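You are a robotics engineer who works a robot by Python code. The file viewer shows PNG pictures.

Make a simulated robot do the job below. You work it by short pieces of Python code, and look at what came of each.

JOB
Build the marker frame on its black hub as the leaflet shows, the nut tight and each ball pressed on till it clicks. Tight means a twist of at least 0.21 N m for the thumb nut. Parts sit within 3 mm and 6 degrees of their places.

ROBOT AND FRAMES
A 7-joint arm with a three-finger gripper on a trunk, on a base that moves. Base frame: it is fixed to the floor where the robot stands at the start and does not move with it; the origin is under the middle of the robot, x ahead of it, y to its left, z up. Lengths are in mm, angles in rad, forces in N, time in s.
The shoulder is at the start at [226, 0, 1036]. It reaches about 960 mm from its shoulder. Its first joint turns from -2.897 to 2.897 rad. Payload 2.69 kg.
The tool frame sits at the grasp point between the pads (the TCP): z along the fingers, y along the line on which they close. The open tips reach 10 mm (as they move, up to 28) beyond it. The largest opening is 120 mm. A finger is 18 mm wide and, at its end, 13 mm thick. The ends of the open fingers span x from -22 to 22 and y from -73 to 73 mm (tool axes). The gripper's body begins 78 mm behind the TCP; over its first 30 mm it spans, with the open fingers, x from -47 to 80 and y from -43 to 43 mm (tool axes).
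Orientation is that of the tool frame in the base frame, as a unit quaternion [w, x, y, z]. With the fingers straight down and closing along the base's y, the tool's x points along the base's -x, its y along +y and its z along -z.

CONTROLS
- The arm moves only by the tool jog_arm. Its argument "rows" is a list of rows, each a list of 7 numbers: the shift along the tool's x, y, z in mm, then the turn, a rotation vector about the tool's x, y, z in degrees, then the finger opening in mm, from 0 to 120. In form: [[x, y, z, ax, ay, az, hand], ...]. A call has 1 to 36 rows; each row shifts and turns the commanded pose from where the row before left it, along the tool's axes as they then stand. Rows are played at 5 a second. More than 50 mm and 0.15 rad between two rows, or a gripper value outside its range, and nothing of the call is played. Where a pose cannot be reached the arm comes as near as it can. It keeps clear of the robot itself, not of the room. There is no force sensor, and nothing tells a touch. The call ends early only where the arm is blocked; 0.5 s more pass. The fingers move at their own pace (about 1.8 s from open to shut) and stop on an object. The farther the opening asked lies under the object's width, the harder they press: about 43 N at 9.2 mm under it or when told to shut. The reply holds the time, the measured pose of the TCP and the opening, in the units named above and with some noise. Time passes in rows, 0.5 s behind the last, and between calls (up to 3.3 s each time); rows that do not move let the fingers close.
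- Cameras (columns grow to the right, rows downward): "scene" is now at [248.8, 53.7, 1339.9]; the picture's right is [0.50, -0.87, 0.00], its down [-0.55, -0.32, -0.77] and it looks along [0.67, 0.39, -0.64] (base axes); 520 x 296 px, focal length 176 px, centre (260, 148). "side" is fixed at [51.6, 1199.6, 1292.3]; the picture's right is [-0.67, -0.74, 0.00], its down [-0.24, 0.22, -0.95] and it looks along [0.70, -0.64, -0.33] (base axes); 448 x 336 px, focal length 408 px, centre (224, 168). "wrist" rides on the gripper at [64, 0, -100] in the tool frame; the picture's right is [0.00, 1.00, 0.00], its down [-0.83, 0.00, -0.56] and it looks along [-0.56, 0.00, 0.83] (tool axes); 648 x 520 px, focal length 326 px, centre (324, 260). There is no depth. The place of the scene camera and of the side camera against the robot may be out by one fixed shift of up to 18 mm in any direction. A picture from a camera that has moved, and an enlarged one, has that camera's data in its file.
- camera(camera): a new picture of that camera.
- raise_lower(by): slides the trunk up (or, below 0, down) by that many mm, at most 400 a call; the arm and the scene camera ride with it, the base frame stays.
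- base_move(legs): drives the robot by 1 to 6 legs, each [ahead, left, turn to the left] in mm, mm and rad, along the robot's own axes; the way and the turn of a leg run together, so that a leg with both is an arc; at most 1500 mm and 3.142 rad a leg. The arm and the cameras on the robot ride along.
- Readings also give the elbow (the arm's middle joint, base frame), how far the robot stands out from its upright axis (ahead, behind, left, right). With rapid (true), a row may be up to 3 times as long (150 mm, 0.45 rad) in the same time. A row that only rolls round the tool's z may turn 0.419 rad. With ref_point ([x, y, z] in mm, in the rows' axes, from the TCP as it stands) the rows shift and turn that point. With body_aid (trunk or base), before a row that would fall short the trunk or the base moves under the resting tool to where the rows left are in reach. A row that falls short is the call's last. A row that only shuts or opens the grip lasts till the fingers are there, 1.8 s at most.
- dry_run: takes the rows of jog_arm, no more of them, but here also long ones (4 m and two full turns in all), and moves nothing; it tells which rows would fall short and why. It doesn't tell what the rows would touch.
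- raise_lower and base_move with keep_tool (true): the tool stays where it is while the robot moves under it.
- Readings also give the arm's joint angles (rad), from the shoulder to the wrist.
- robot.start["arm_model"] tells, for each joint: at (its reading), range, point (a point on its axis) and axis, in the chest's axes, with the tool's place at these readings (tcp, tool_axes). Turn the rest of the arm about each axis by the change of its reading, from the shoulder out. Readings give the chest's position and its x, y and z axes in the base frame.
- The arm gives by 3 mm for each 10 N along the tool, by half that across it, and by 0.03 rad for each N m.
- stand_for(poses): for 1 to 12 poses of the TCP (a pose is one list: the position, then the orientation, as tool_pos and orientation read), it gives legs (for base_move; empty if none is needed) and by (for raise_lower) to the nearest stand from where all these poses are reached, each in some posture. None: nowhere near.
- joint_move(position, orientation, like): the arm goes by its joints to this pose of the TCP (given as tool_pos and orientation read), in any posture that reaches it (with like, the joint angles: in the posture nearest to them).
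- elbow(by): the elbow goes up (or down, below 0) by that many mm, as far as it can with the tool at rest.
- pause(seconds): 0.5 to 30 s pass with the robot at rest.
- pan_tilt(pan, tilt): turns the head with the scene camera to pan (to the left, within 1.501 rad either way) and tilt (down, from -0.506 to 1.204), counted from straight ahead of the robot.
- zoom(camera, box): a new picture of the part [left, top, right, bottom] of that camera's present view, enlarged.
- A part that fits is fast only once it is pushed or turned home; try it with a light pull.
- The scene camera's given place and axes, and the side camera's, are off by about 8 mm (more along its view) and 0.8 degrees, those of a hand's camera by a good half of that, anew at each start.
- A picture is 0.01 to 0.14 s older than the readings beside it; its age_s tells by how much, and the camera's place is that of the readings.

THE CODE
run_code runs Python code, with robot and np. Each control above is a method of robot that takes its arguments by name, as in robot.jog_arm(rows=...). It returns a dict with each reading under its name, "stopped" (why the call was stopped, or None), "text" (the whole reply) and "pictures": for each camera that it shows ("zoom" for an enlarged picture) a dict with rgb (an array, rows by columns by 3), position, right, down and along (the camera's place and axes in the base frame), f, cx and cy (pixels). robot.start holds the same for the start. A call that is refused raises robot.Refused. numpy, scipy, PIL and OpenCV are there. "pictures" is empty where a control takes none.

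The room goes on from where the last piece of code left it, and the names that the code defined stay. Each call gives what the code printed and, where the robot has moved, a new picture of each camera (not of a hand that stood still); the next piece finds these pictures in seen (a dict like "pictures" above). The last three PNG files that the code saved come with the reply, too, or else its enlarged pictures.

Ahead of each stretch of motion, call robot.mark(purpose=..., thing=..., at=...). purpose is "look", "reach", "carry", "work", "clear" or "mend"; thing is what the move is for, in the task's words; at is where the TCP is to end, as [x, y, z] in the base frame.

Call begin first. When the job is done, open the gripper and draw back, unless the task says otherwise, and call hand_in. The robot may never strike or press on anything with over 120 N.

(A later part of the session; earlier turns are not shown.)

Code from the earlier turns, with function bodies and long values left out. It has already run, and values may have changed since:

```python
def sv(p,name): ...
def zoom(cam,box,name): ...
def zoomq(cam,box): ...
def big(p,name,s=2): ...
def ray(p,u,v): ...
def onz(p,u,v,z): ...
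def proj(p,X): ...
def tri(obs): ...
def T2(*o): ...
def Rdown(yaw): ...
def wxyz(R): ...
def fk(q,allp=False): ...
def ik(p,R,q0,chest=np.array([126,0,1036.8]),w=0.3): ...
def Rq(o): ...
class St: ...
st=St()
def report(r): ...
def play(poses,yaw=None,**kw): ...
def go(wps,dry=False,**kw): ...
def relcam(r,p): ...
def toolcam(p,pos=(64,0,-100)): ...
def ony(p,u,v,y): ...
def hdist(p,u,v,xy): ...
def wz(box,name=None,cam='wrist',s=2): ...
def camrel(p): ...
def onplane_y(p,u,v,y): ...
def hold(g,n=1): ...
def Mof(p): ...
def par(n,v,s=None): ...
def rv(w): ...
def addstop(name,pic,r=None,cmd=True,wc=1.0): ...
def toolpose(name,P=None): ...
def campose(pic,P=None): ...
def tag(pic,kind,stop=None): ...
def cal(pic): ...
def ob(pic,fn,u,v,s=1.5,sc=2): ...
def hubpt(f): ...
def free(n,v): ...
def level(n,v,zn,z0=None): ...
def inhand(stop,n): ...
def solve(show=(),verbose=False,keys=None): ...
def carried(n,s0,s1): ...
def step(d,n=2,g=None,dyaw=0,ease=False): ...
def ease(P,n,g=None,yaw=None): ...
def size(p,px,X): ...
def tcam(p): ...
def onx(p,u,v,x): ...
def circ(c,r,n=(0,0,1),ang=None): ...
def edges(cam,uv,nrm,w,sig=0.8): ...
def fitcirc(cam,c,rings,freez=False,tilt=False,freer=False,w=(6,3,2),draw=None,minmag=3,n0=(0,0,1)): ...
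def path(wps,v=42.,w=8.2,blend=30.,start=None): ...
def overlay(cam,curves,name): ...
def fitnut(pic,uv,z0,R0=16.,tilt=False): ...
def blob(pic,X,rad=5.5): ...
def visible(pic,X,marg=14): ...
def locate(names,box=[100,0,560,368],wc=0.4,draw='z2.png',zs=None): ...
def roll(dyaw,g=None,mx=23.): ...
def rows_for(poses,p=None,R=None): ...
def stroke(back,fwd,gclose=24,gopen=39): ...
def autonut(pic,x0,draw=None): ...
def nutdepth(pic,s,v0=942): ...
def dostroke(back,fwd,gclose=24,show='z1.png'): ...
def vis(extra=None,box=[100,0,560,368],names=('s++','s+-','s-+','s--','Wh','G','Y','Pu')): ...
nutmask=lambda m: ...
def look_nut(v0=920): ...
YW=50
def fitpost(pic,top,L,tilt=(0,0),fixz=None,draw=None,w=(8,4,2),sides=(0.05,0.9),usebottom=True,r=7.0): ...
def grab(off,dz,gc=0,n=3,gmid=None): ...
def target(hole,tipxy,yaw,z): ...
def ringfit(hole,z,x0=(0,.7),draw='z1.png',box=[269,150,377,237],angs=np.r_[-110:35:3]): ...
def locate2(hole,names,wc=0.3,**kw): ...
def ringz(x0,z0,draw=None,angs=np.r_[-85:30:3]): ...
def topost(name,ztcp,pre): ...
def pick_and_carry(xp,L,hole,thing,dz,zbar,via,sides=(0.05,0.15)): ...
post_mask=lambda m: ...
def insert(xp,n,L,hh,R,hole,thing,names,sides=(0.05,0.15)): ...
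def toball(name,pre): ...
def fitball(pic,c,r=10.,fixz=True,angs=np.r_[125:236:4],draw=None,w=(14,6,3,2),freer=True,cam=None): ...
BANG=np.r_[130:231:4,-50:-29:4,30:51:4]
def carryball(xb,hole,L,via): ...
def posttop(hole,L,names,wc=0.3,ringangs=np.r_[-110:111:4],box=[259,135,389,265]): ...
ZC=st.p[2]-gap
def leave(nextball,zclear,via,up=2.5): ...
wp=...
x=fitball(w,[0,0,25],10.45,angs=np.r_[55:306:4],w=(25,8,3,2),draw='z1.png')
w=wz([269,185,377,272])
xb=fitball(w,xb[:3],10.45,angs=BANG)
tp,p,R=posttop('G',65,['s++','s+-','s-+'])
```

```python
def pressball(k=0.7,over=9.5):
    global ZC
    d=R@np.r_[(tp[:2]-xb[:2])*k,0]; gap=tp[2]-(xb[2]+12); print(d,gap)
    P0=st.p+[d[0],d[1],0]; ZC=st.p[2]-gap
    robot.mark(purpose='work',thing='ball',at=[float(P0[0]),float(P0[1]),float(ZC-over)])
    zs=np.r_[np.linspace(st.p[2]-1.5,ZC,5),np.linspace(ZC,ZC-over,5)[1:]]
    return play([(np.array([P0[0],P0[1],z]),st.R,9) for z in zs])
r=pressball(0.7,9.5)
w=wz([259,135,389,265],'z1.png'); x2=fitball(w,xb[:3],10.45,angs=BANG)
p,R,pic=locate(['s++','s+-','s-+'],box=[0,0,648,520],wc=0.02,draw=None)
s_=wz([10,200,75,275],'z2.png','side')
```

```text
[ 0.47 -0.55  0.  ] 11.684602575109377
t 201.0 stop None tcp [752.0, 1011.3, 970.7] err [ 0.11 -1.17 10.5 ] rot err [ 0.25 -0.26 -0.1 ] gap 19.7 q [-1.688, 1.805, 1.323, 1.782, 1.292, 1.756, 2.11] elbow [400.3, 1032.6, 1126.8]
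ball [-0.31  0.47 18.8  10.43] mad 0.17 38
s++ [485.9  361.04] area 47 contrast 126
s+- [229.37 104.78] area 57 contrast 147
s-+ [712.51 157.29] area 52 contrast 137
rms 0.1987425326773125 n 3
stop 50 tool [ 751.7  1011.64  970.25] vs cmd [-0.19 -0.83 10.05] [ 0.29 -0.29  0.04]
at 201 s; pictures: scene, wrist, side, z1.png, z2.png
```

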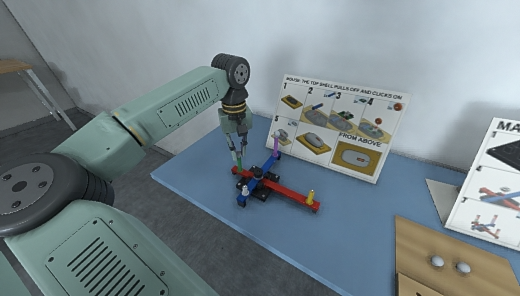

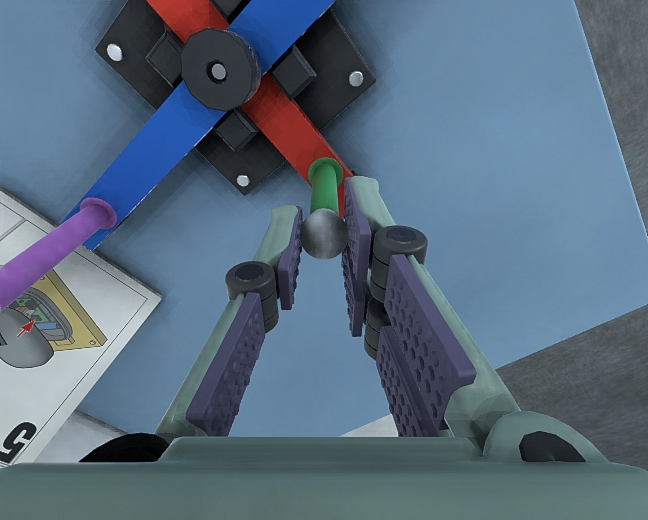

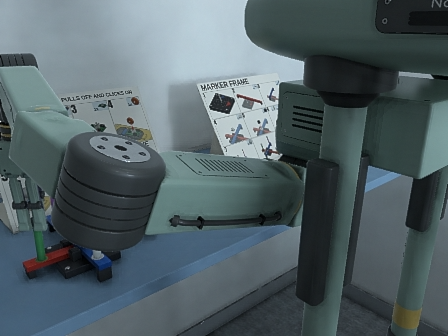

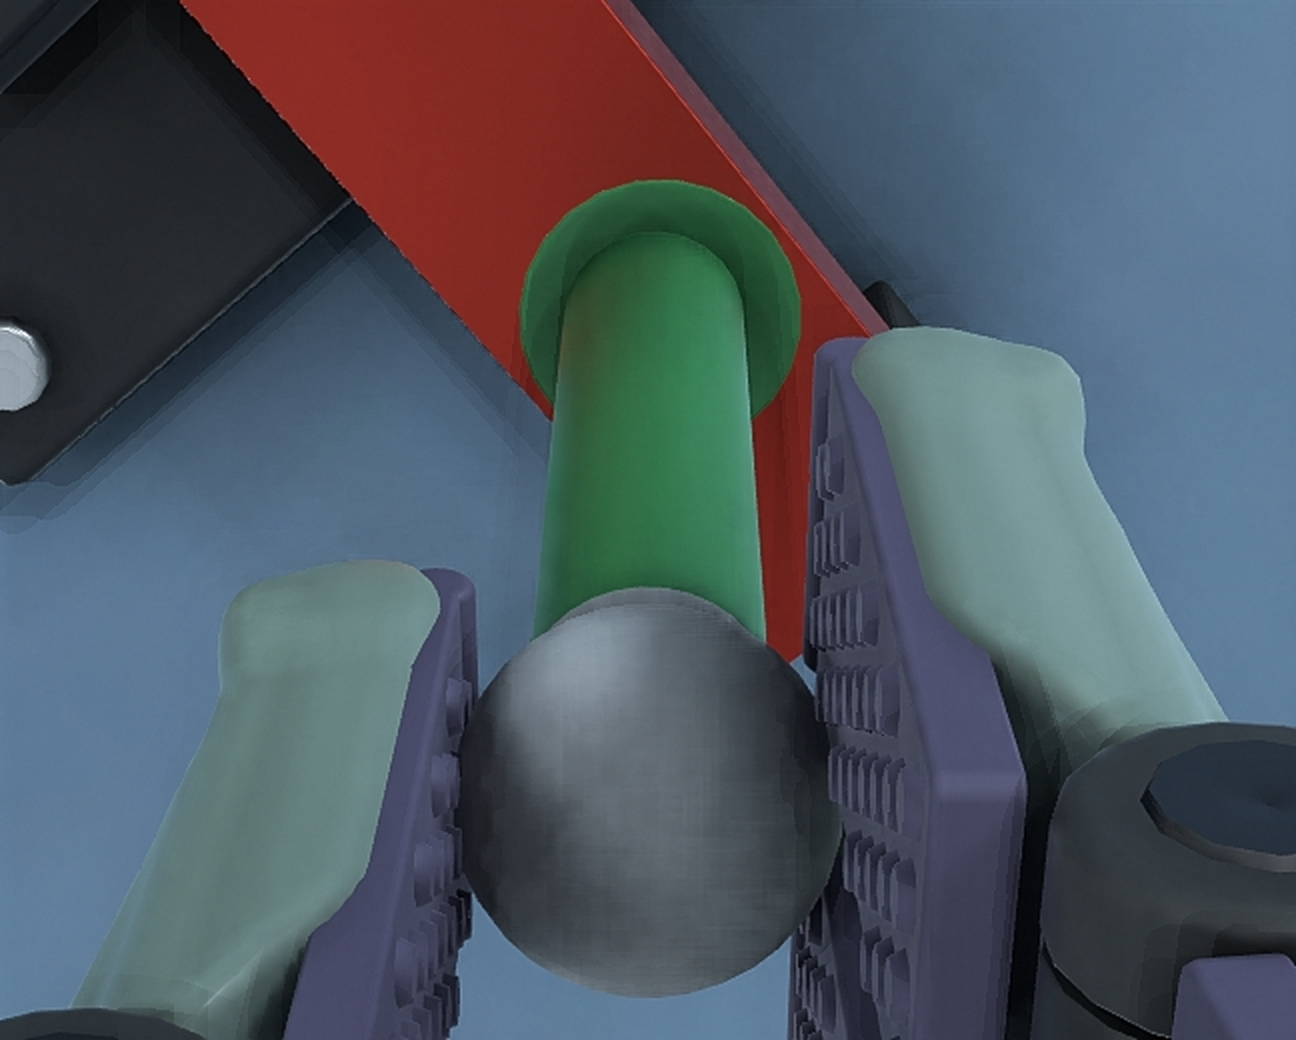

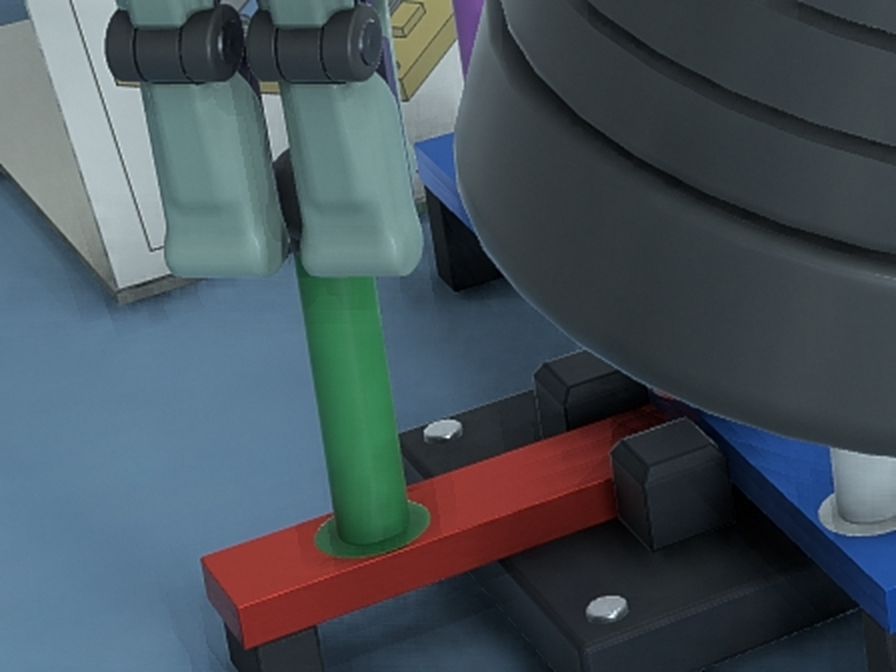

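```python
def pull(up=1.5):
    P0=st.p.copy(); robot.mark(purpose='work',thing='ball',at=[float(P0[0]),float(P0[1]),float(ZC+up)])
    return play([(np.array([P0[0],P0[1],z]),st.R,9) for z in [ZC-5,ZC-1,ZC+up]])
def seat(dn=4.0):
    P0=st.p.copy(); robot.mark(purpose='work',thing='ball',at=[float(P0[0]),float(P0[1]),float(ZC-dn)])
    return play([(np.array([P0[0],P0[1],z]),st.R,9) for z in [ZC-1,ZC-3,ZC-dn]])
r=pull(1.5)
w=wz([259,135,389,265],'z1.png'); x2=fitball(w,xb[:3],10.45,angs=BANG)
p,R,pic=locate(['s++','s+-','s-+'],box=[0,0,648,520],wc=0.02,draw=None)
s_=wz([10,200,75,275],'z2.png','side')
```

```text
t 202.0 stop None tcp [751.7, 1013.3, 972.6] err [-0.19  0.83  1.4 ] rot err [ 0.05 -0.1  -0.2 ] gap 19.7 q [-1.686, 1.806, 1.318, 1.775, 1.283, 1.763, 2.114] elbow [399.8, 1034.2, 1128.9]
ball [-0.32  0.48 18.8  10.42] mad 0.19 38
s++ [486.77 359.8 ] area 45 contrast 139
s+- [233.78 105.56] area 56 contrast 152
s-+ [711.11 157.58] area 51 contrast 148
rms 0.46943836841434977 n 3
stop 51 tool [ 751.52 1012.12  972.63] vs cmd [-0.37 -0.35  1.42] [ 0.02 -0.14  0.05]
at 202 s; pictures: scene, wrist, side, z1.png, z2.png
```

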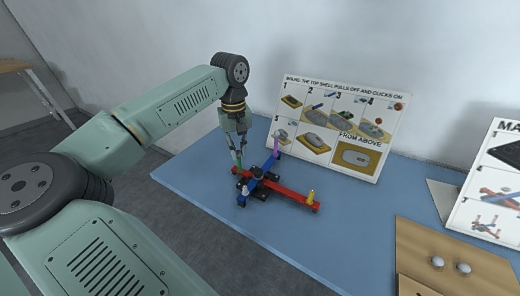

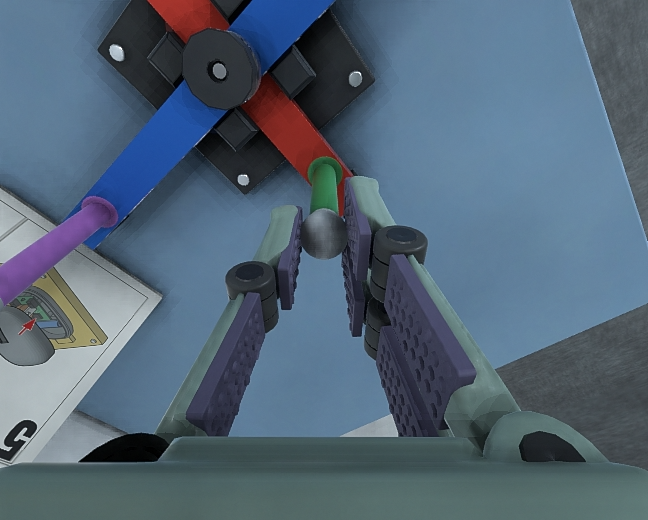

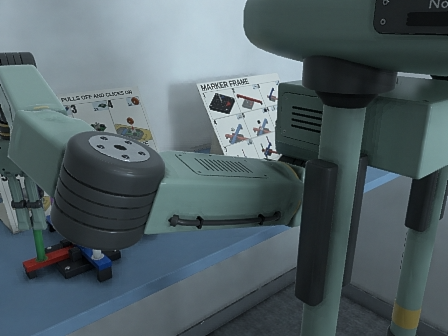

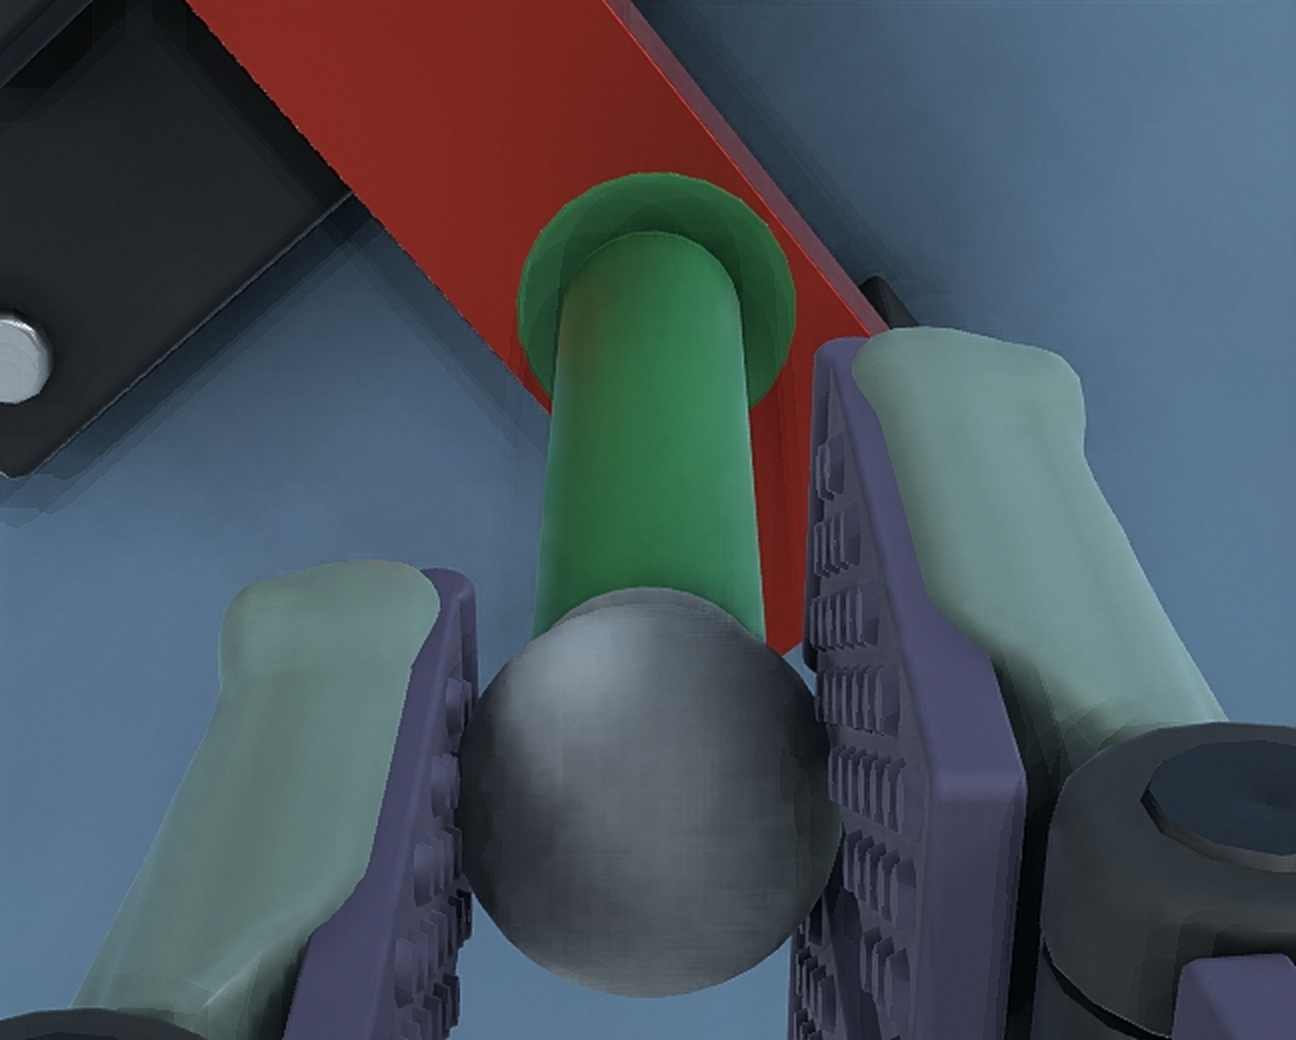

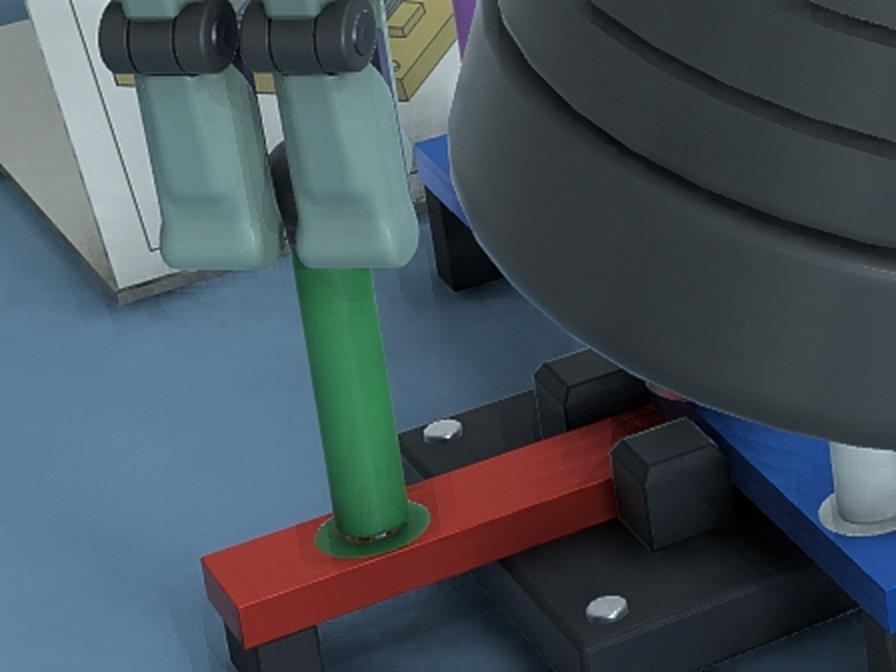

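```python
r=seat(4.0)
s_=wz([10,200,75,275],'z3.png','side')
r=leave('B3',1014,[([751,940,1014],YW,34),([751,520,975],YW,34)])
w=wz([269,185,377,272],'z1.png'); x=fitball(w,[0,0,25],10.45,angs=np.r_[55:306:4],w=(25,8,3,2),draw='z1.png')
s_=wz([10,150,190,285],'z2.png','side')
```

```text
t 202.8 stop None tcp [753.5, 1012.8, 970.2] err [1.61 0.33 4.5 ] rot err [-0.1  -0.05 -0.2 ] gap 19.7 q [-1.686, 1.803, 1.323, 1.773, 1.288, 1.759, 2.115] elbow [400.4, 1033.0, 1126.9]
t 203.4 stop None tcp [753.4, 1012.7, 970.1] err [1.51 0.23 1.9 ] rot err [ 0.   0.  -0.2] gap 34.1 q [-1.686, 1.805, 1.321, 1.773, 1.286, 1.761, 2.114] elbow [400.4, 1033.0, 1126.9]
t 208.0 stop None tcp [751.8, 459.1, 887.3] err [0.44 1.14 0.3 ] rot err [ 0.   0.  -0.2] gap 34.1 q [-0.51, 1.834, 1.487, 2.084, 1.3, 1.511, 0.682] elbow [722.1, 819.1, 1136.6]
ball [-1.15 -0.03 25.   10.57] mad 0.18 63
at 208 s; pictures: scene, wrist, side, z3.png, z1.png, z2.png
```

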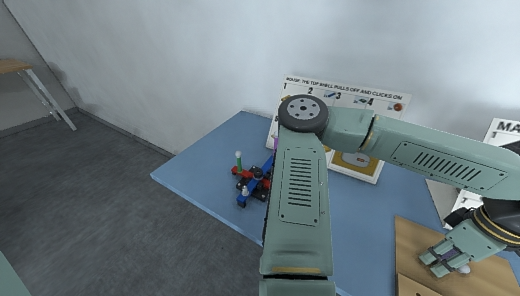

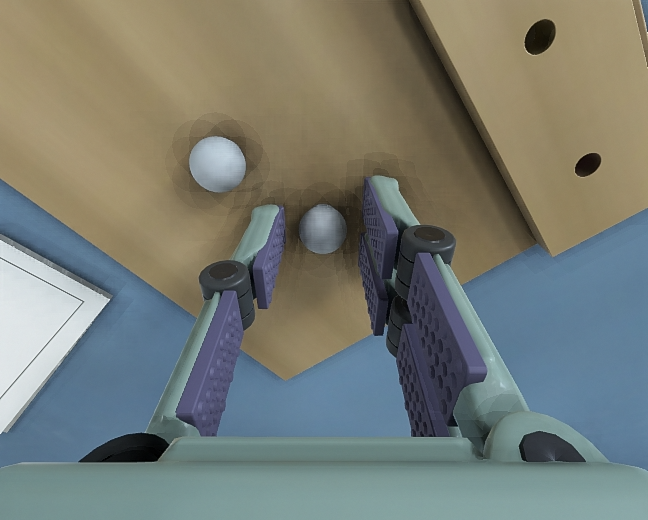

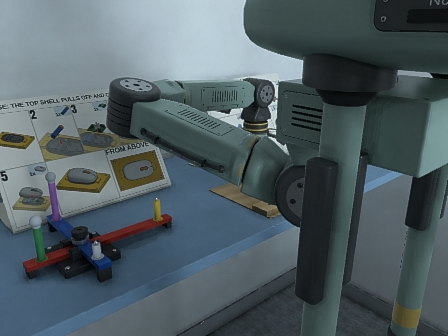

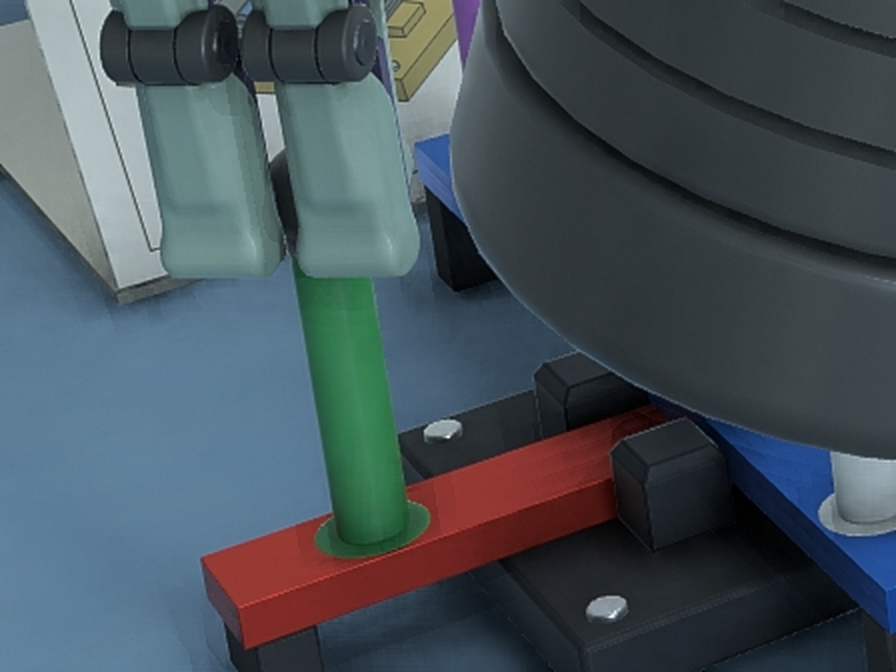

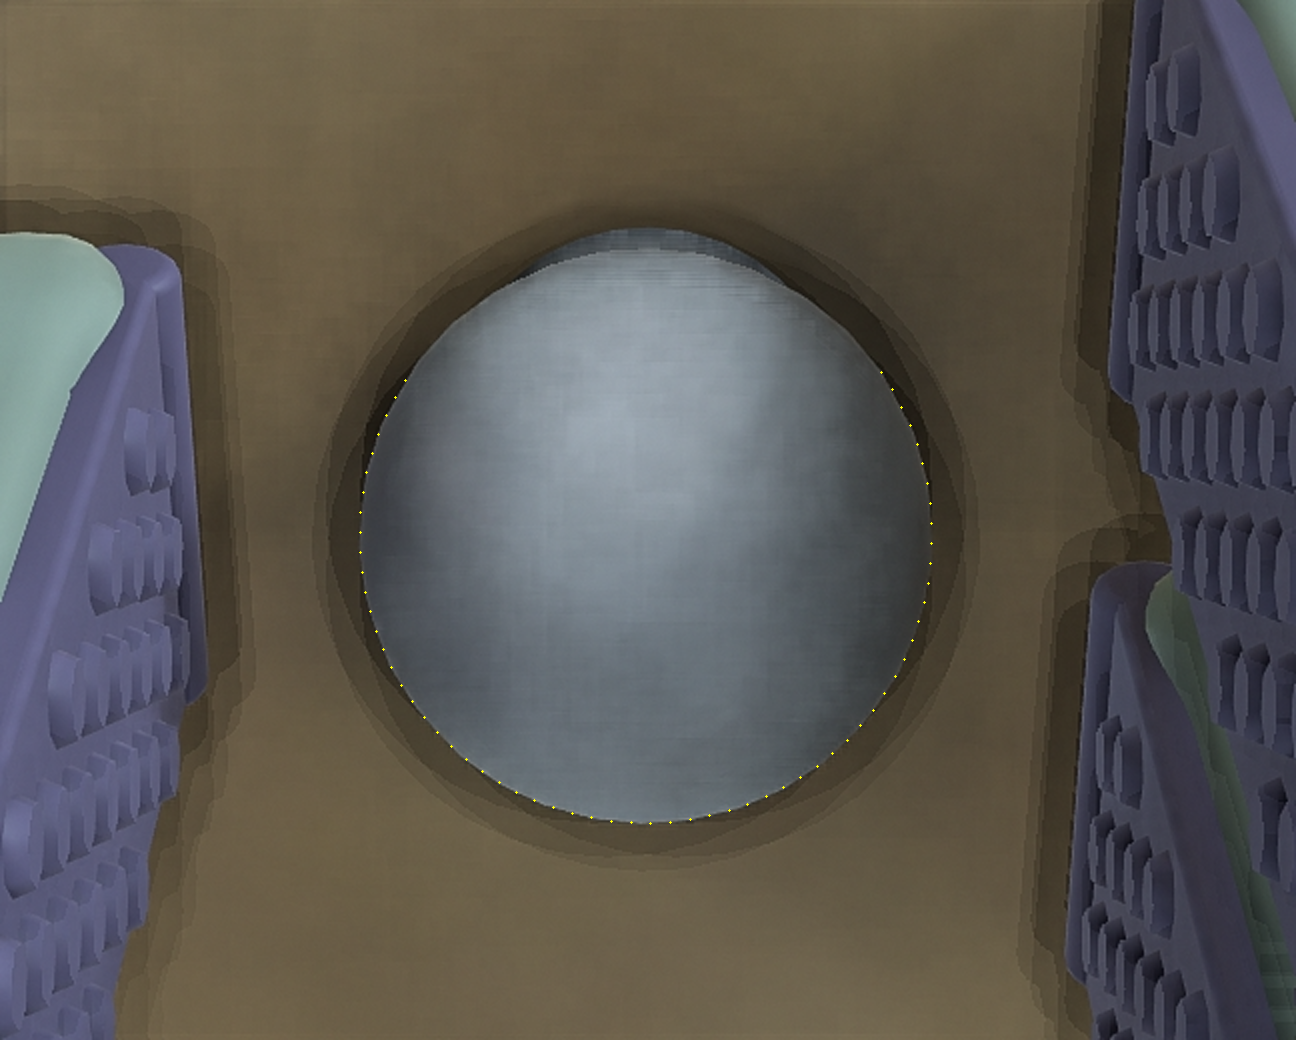

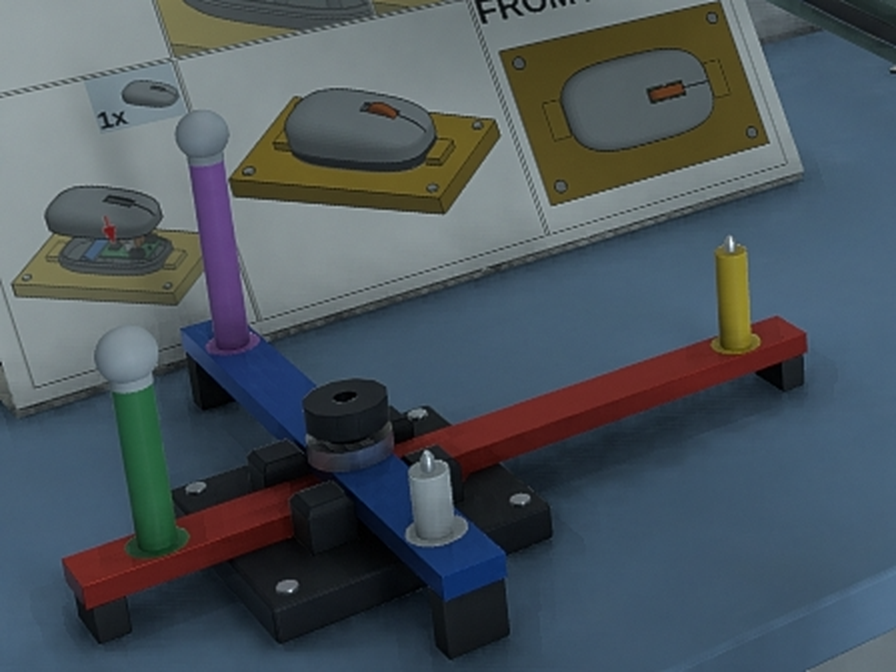

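```python
x=fitball(w,[-0.5,0,23.8],10.45,angs=np.r_[55:306:4],w=(8,3,2))
robot.mark(purpose='reach',thing='ball',at=[float(st.p[0]),float(st.p[1]),float(st.p[2]-4.8)])
r=grab((x[0],(x[1]-0.4)*0.75),4.8,9,n=2,gmid=28)
w=wz([269,185,377,272],'z1.png'); xb=fitball(w,[0,0.4,19.],10.45,angs=BANG,draw='z1.png')
```

```text
ball [-0.5  -0.03 23.8  10.47] mad 0.18 63
t 209.8 stop None tcp [753.3, 458.5, 883.1] err [1.36 0.36 0.9 ] rot err [-0.1  -0.05 -0.2 ] gap 19.5 q [-0.51, 1.829, 1.496, 2.082, 1.309, 1.506, 0.684] elbow [723.6, 819.9, 1134.5]
ball [ 0.83  0.31 19.   10.46] mad 0.13 38
at 210 s; pictures: scene, wrist, side, z1.png
```

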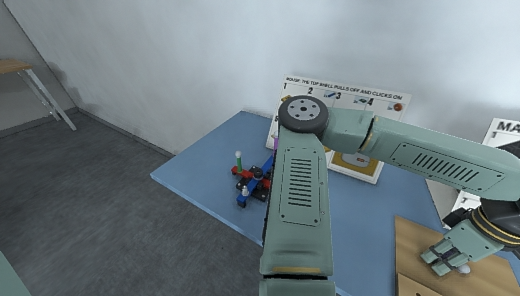

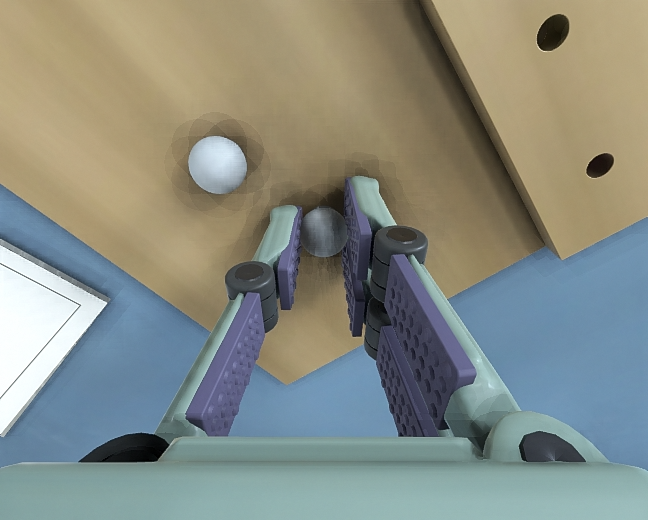

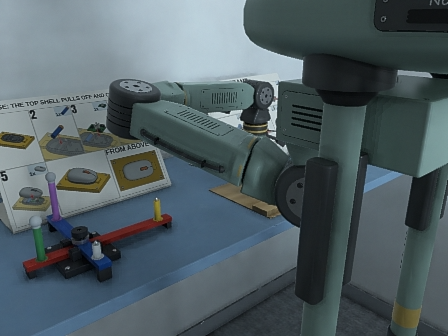

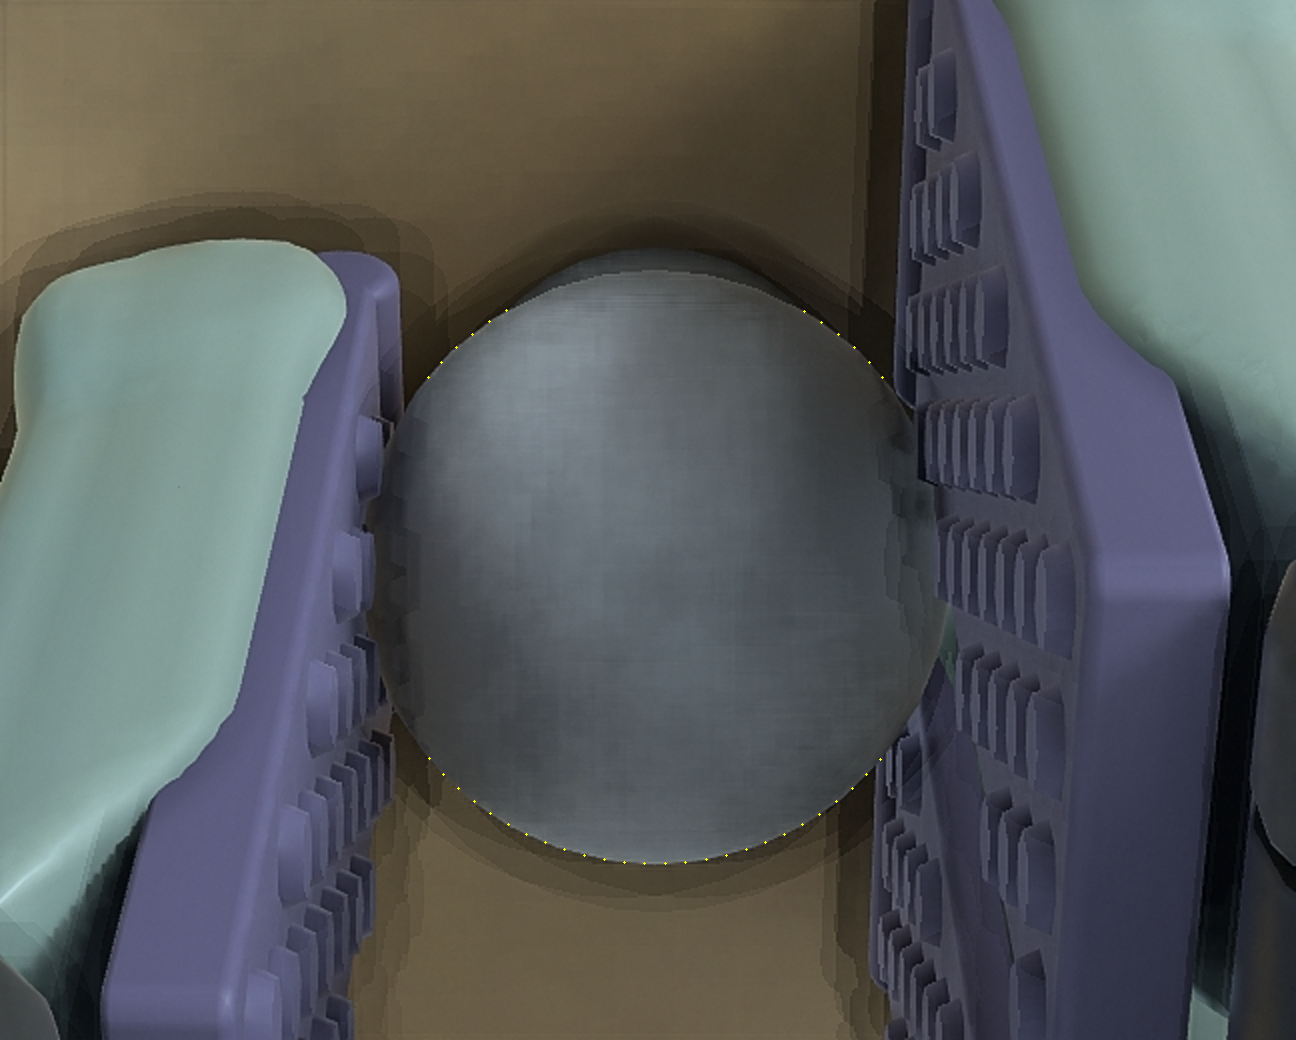

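```python
xb=fitball(w,[0.8,0.3,18.8],10.45,angs=BANG)
r=carryball(xb,'Wh',25,[([742,530,965],YW,9),([684,880,984],YW,9)])
w=wz([269,185,377,272]); xb=fitball(w,xb[:3],10.45,angs=BANG)
tp,p,R=posttop('Wh',25,['s+-','s--']); print(tp,xb)
```

```text
ball [ 0.94  0.31 18.8  10.44] mad 0.13 38
t 213.9 stop None tcp [678.0, 940.5, 952.8] err [1.46 0.81 1.52] rot err [ 0.   0.  -0.2] gap 19.5 q [-1.89, 1.824, 1.269, 2.147, 1.192, 1.676, 1.943] elbow [330.7, 1022.4, 1136.0]
ball [ 0.89  0.31 18.8  10.44] mad 0.14 38
s+- [278.17 475.71] area 43 contrast 155
s-- [464.54 294.83] area 48 contrast 153
rms 0.3732651742935356 n 2
stop 52 tool [677.05 939.91 952.53] vs cmd [0.51 0.22 1.25] [-0.03 -0.02  0.02]
fit c [ 1.34  0.72 68.05] tilt deg [0. 0.] scale 1.000 mad 0.23 n 56
rms 0.2904561106646706 n 3
vs cmd [0.55 0.16 1.15] top by model [ 1.41  0.67 42.95]
fit c [ 1.02  0.66 43.1 ] tilt deg [0. 0.] scale 1.000 mad 0.18 n 43
[ 1.02  0.66 42.95] [ 0.89  0.31 18.8  10.44]
at 214 s; pictures: scene, wrist, side, z1.png
```

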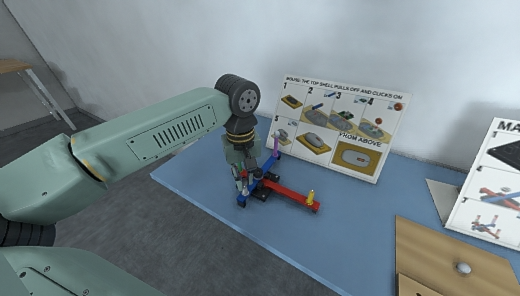

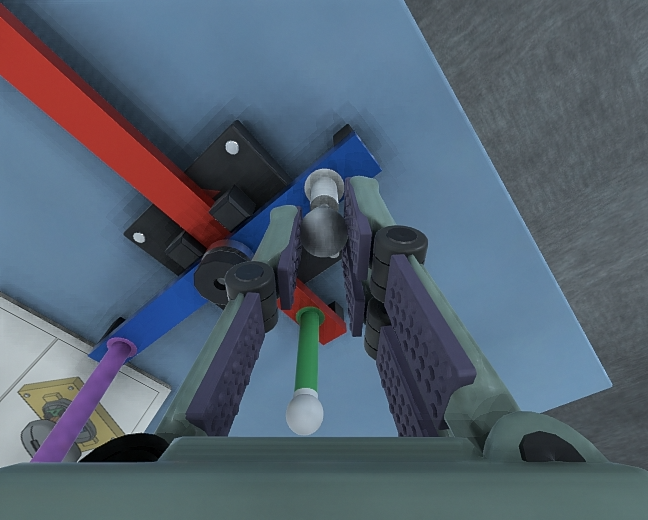

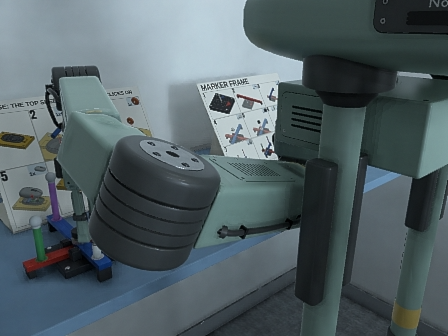

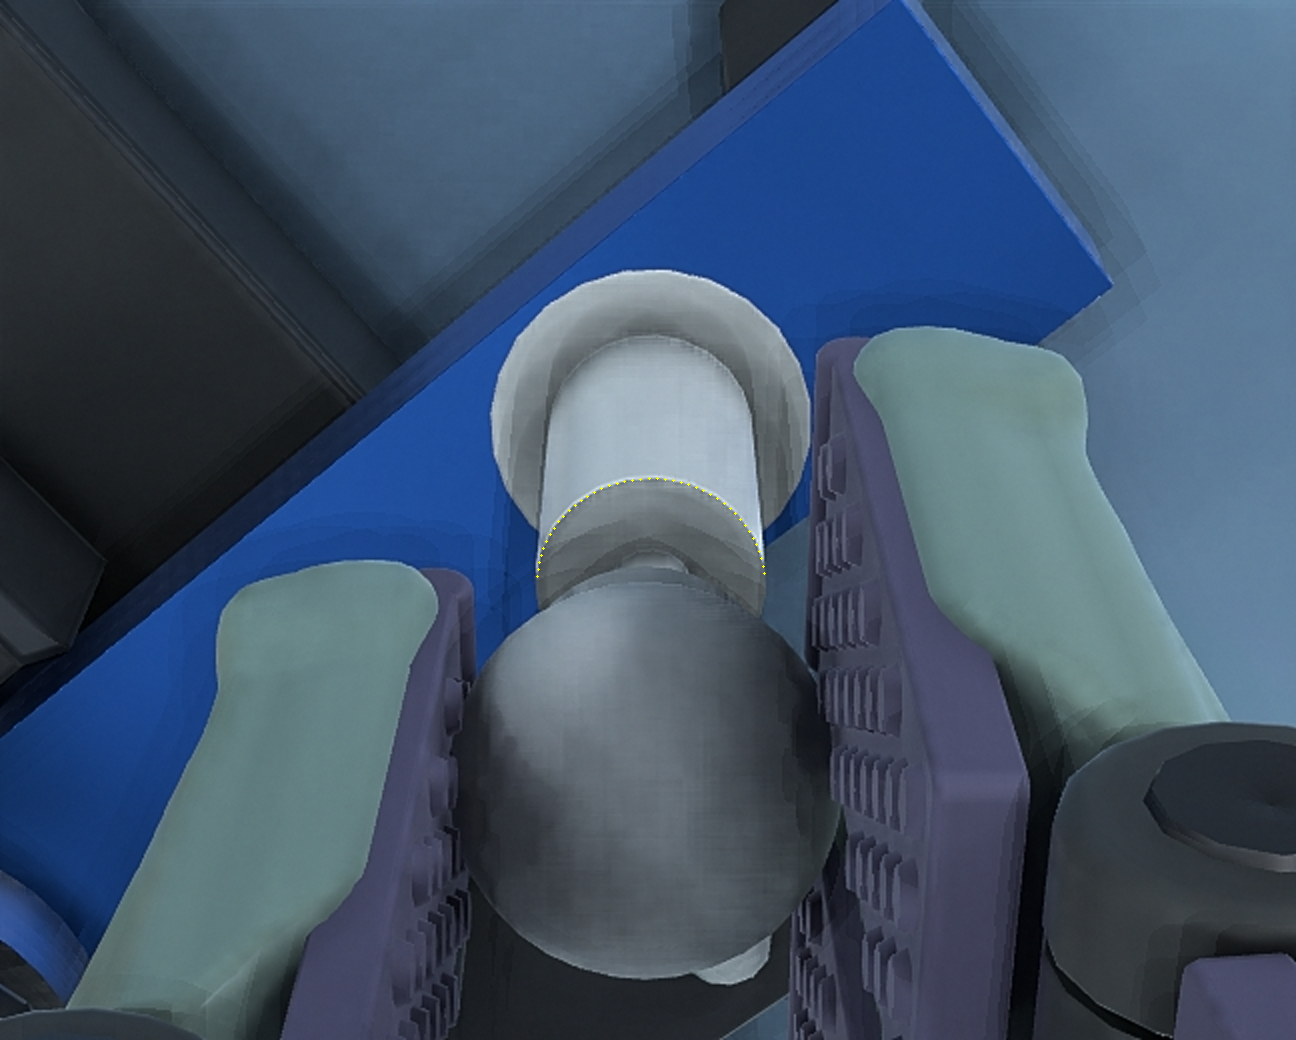

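```python
r=pressball(0.6,9.5)
w=wz([259,135,389,265],'z1.png'); x2=fitball(w,xb[:3],10.45,angs=BANG)
p,R,pic=locate(['s+-','s--'],box=[0,0,648,520],wc=0.02,draw=None)
c_=wz([222,160,272,210],'z2.png','scene')
```

```text
[-0.21  0.07 -0.  ] 12.149155037461174
t 215.9 stop None tcp [676.1, 940.5, 941.1] err [-0.23  0.74 11.47] rot err [-0.06 -0.41 -0.1 ] gap 19.5 q [-1.892, 1.805, 1.293, 2.164, 1.222, 1.658, 1.937] elbow [329.8, 1026.7, 1132.1]
ball [ 0.75  0.35 18.8  10.46] mad 0.16 38
s+- [260.41 494.94] area 41 contrast 154
s-- [453.82 308.84] area 46 contrast 146
rms 0.4701151141378442 n 2
stop 53 tool [676.05 939.59 940.09] vs cmd [-0.27 -0.17 10.46] [-0.06 -0.34  0.14]
at 216 s; pictures: scene, wrist, side, z1.png, z2.png
```

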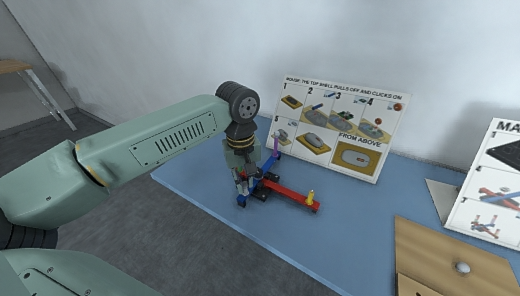

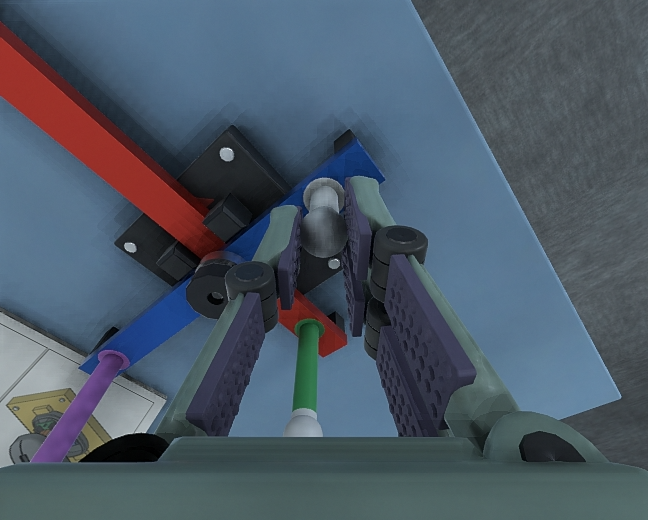

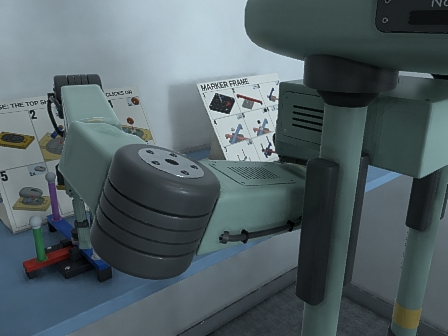

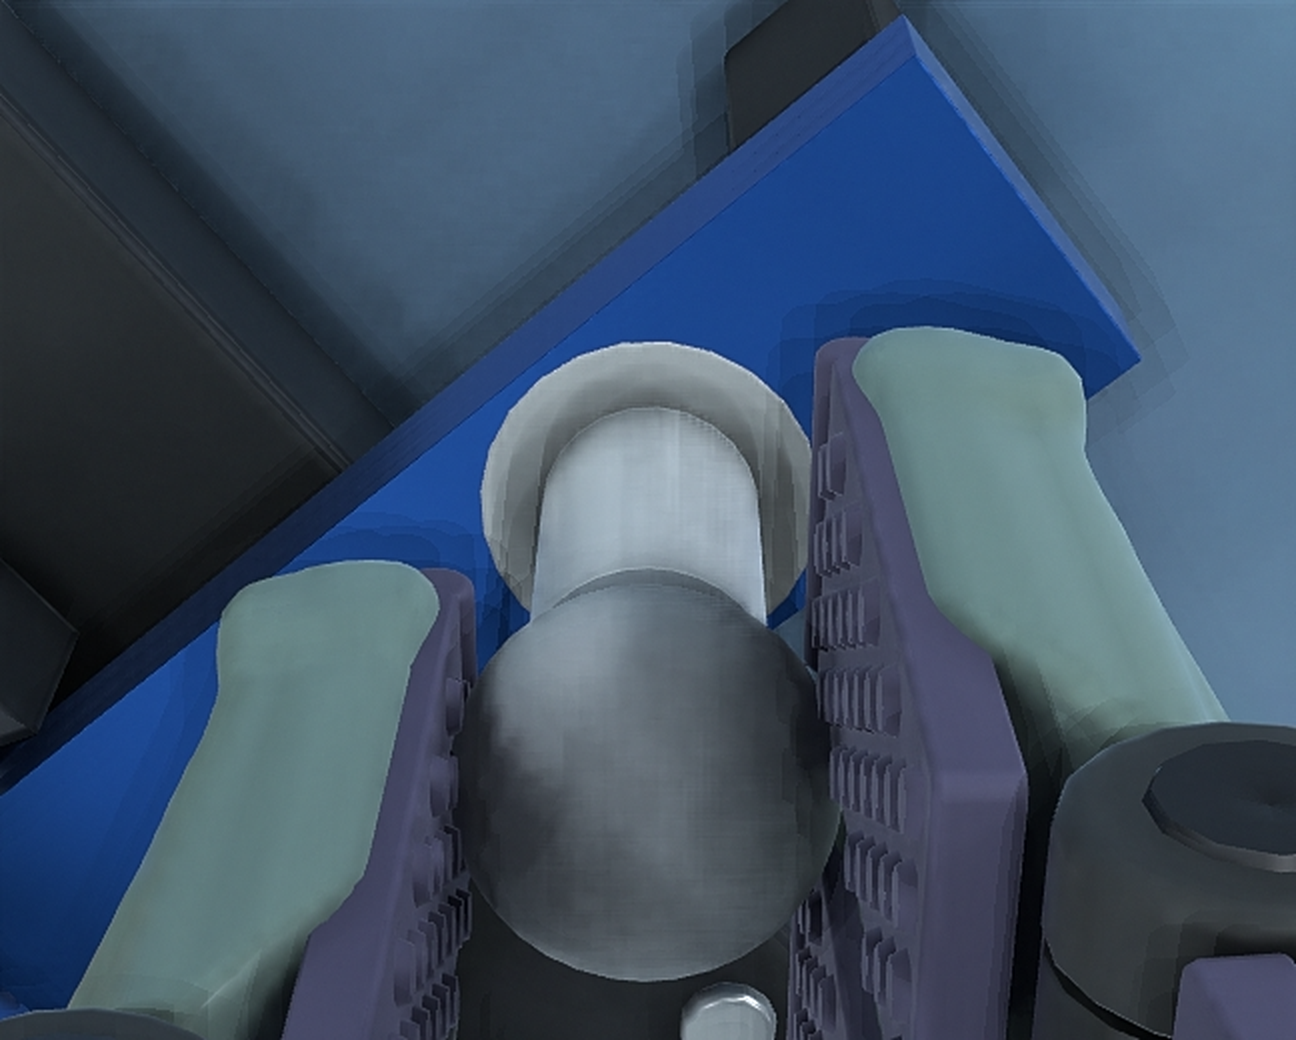

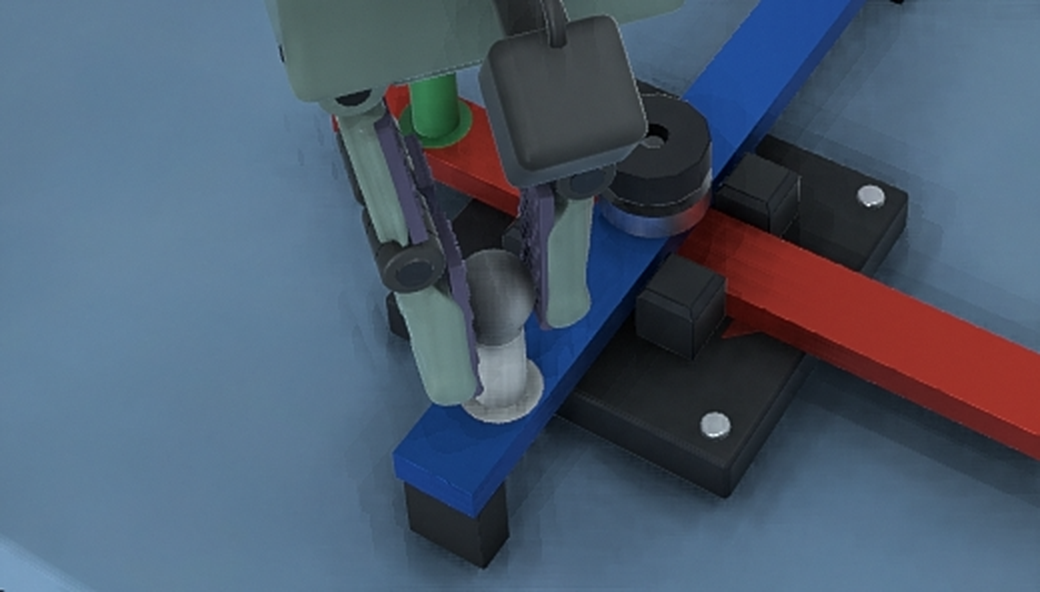

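```python
r=pull(2.0)
w=wz([259,135,389,265],'z1.png'); x2=fitball(w,xb[:3],10.45,angs=BANG)
p,R,pic=locate(['s+-','s--'],box=[0,0,648,520],wc=0.02,draw=None)
c_=wz([222,160,272,210],'z2.png','scene')
```

```text
t 216.9 stop None tcp [677.5, 940.3, 942.8] err [1.17 0.54 1.67] rot err [-0.26  0.01 -0.1 ] gap 19.5 q [-1.89, 1.806, 1.288, 2.157, 1.213, 1.667, 1.941] elbow [328.6, 1028.8, 1130.9]
ball [ 0.72  0.34 18.8  10.45] mad 0.15 38
s+- [262.28 492.47] area 43 contrast 152
s-- [454.93 305.55] area 48 contrast 153
rms 0.5049522755513068 n 2
stop 54 tool [676.69 940.2  942.18] vs cmd [0.37 0.44 1.05] [-0.3   0.03  0.08]
at 217 s; pictures: scene, wrist, side, z1.png, z2.png
```

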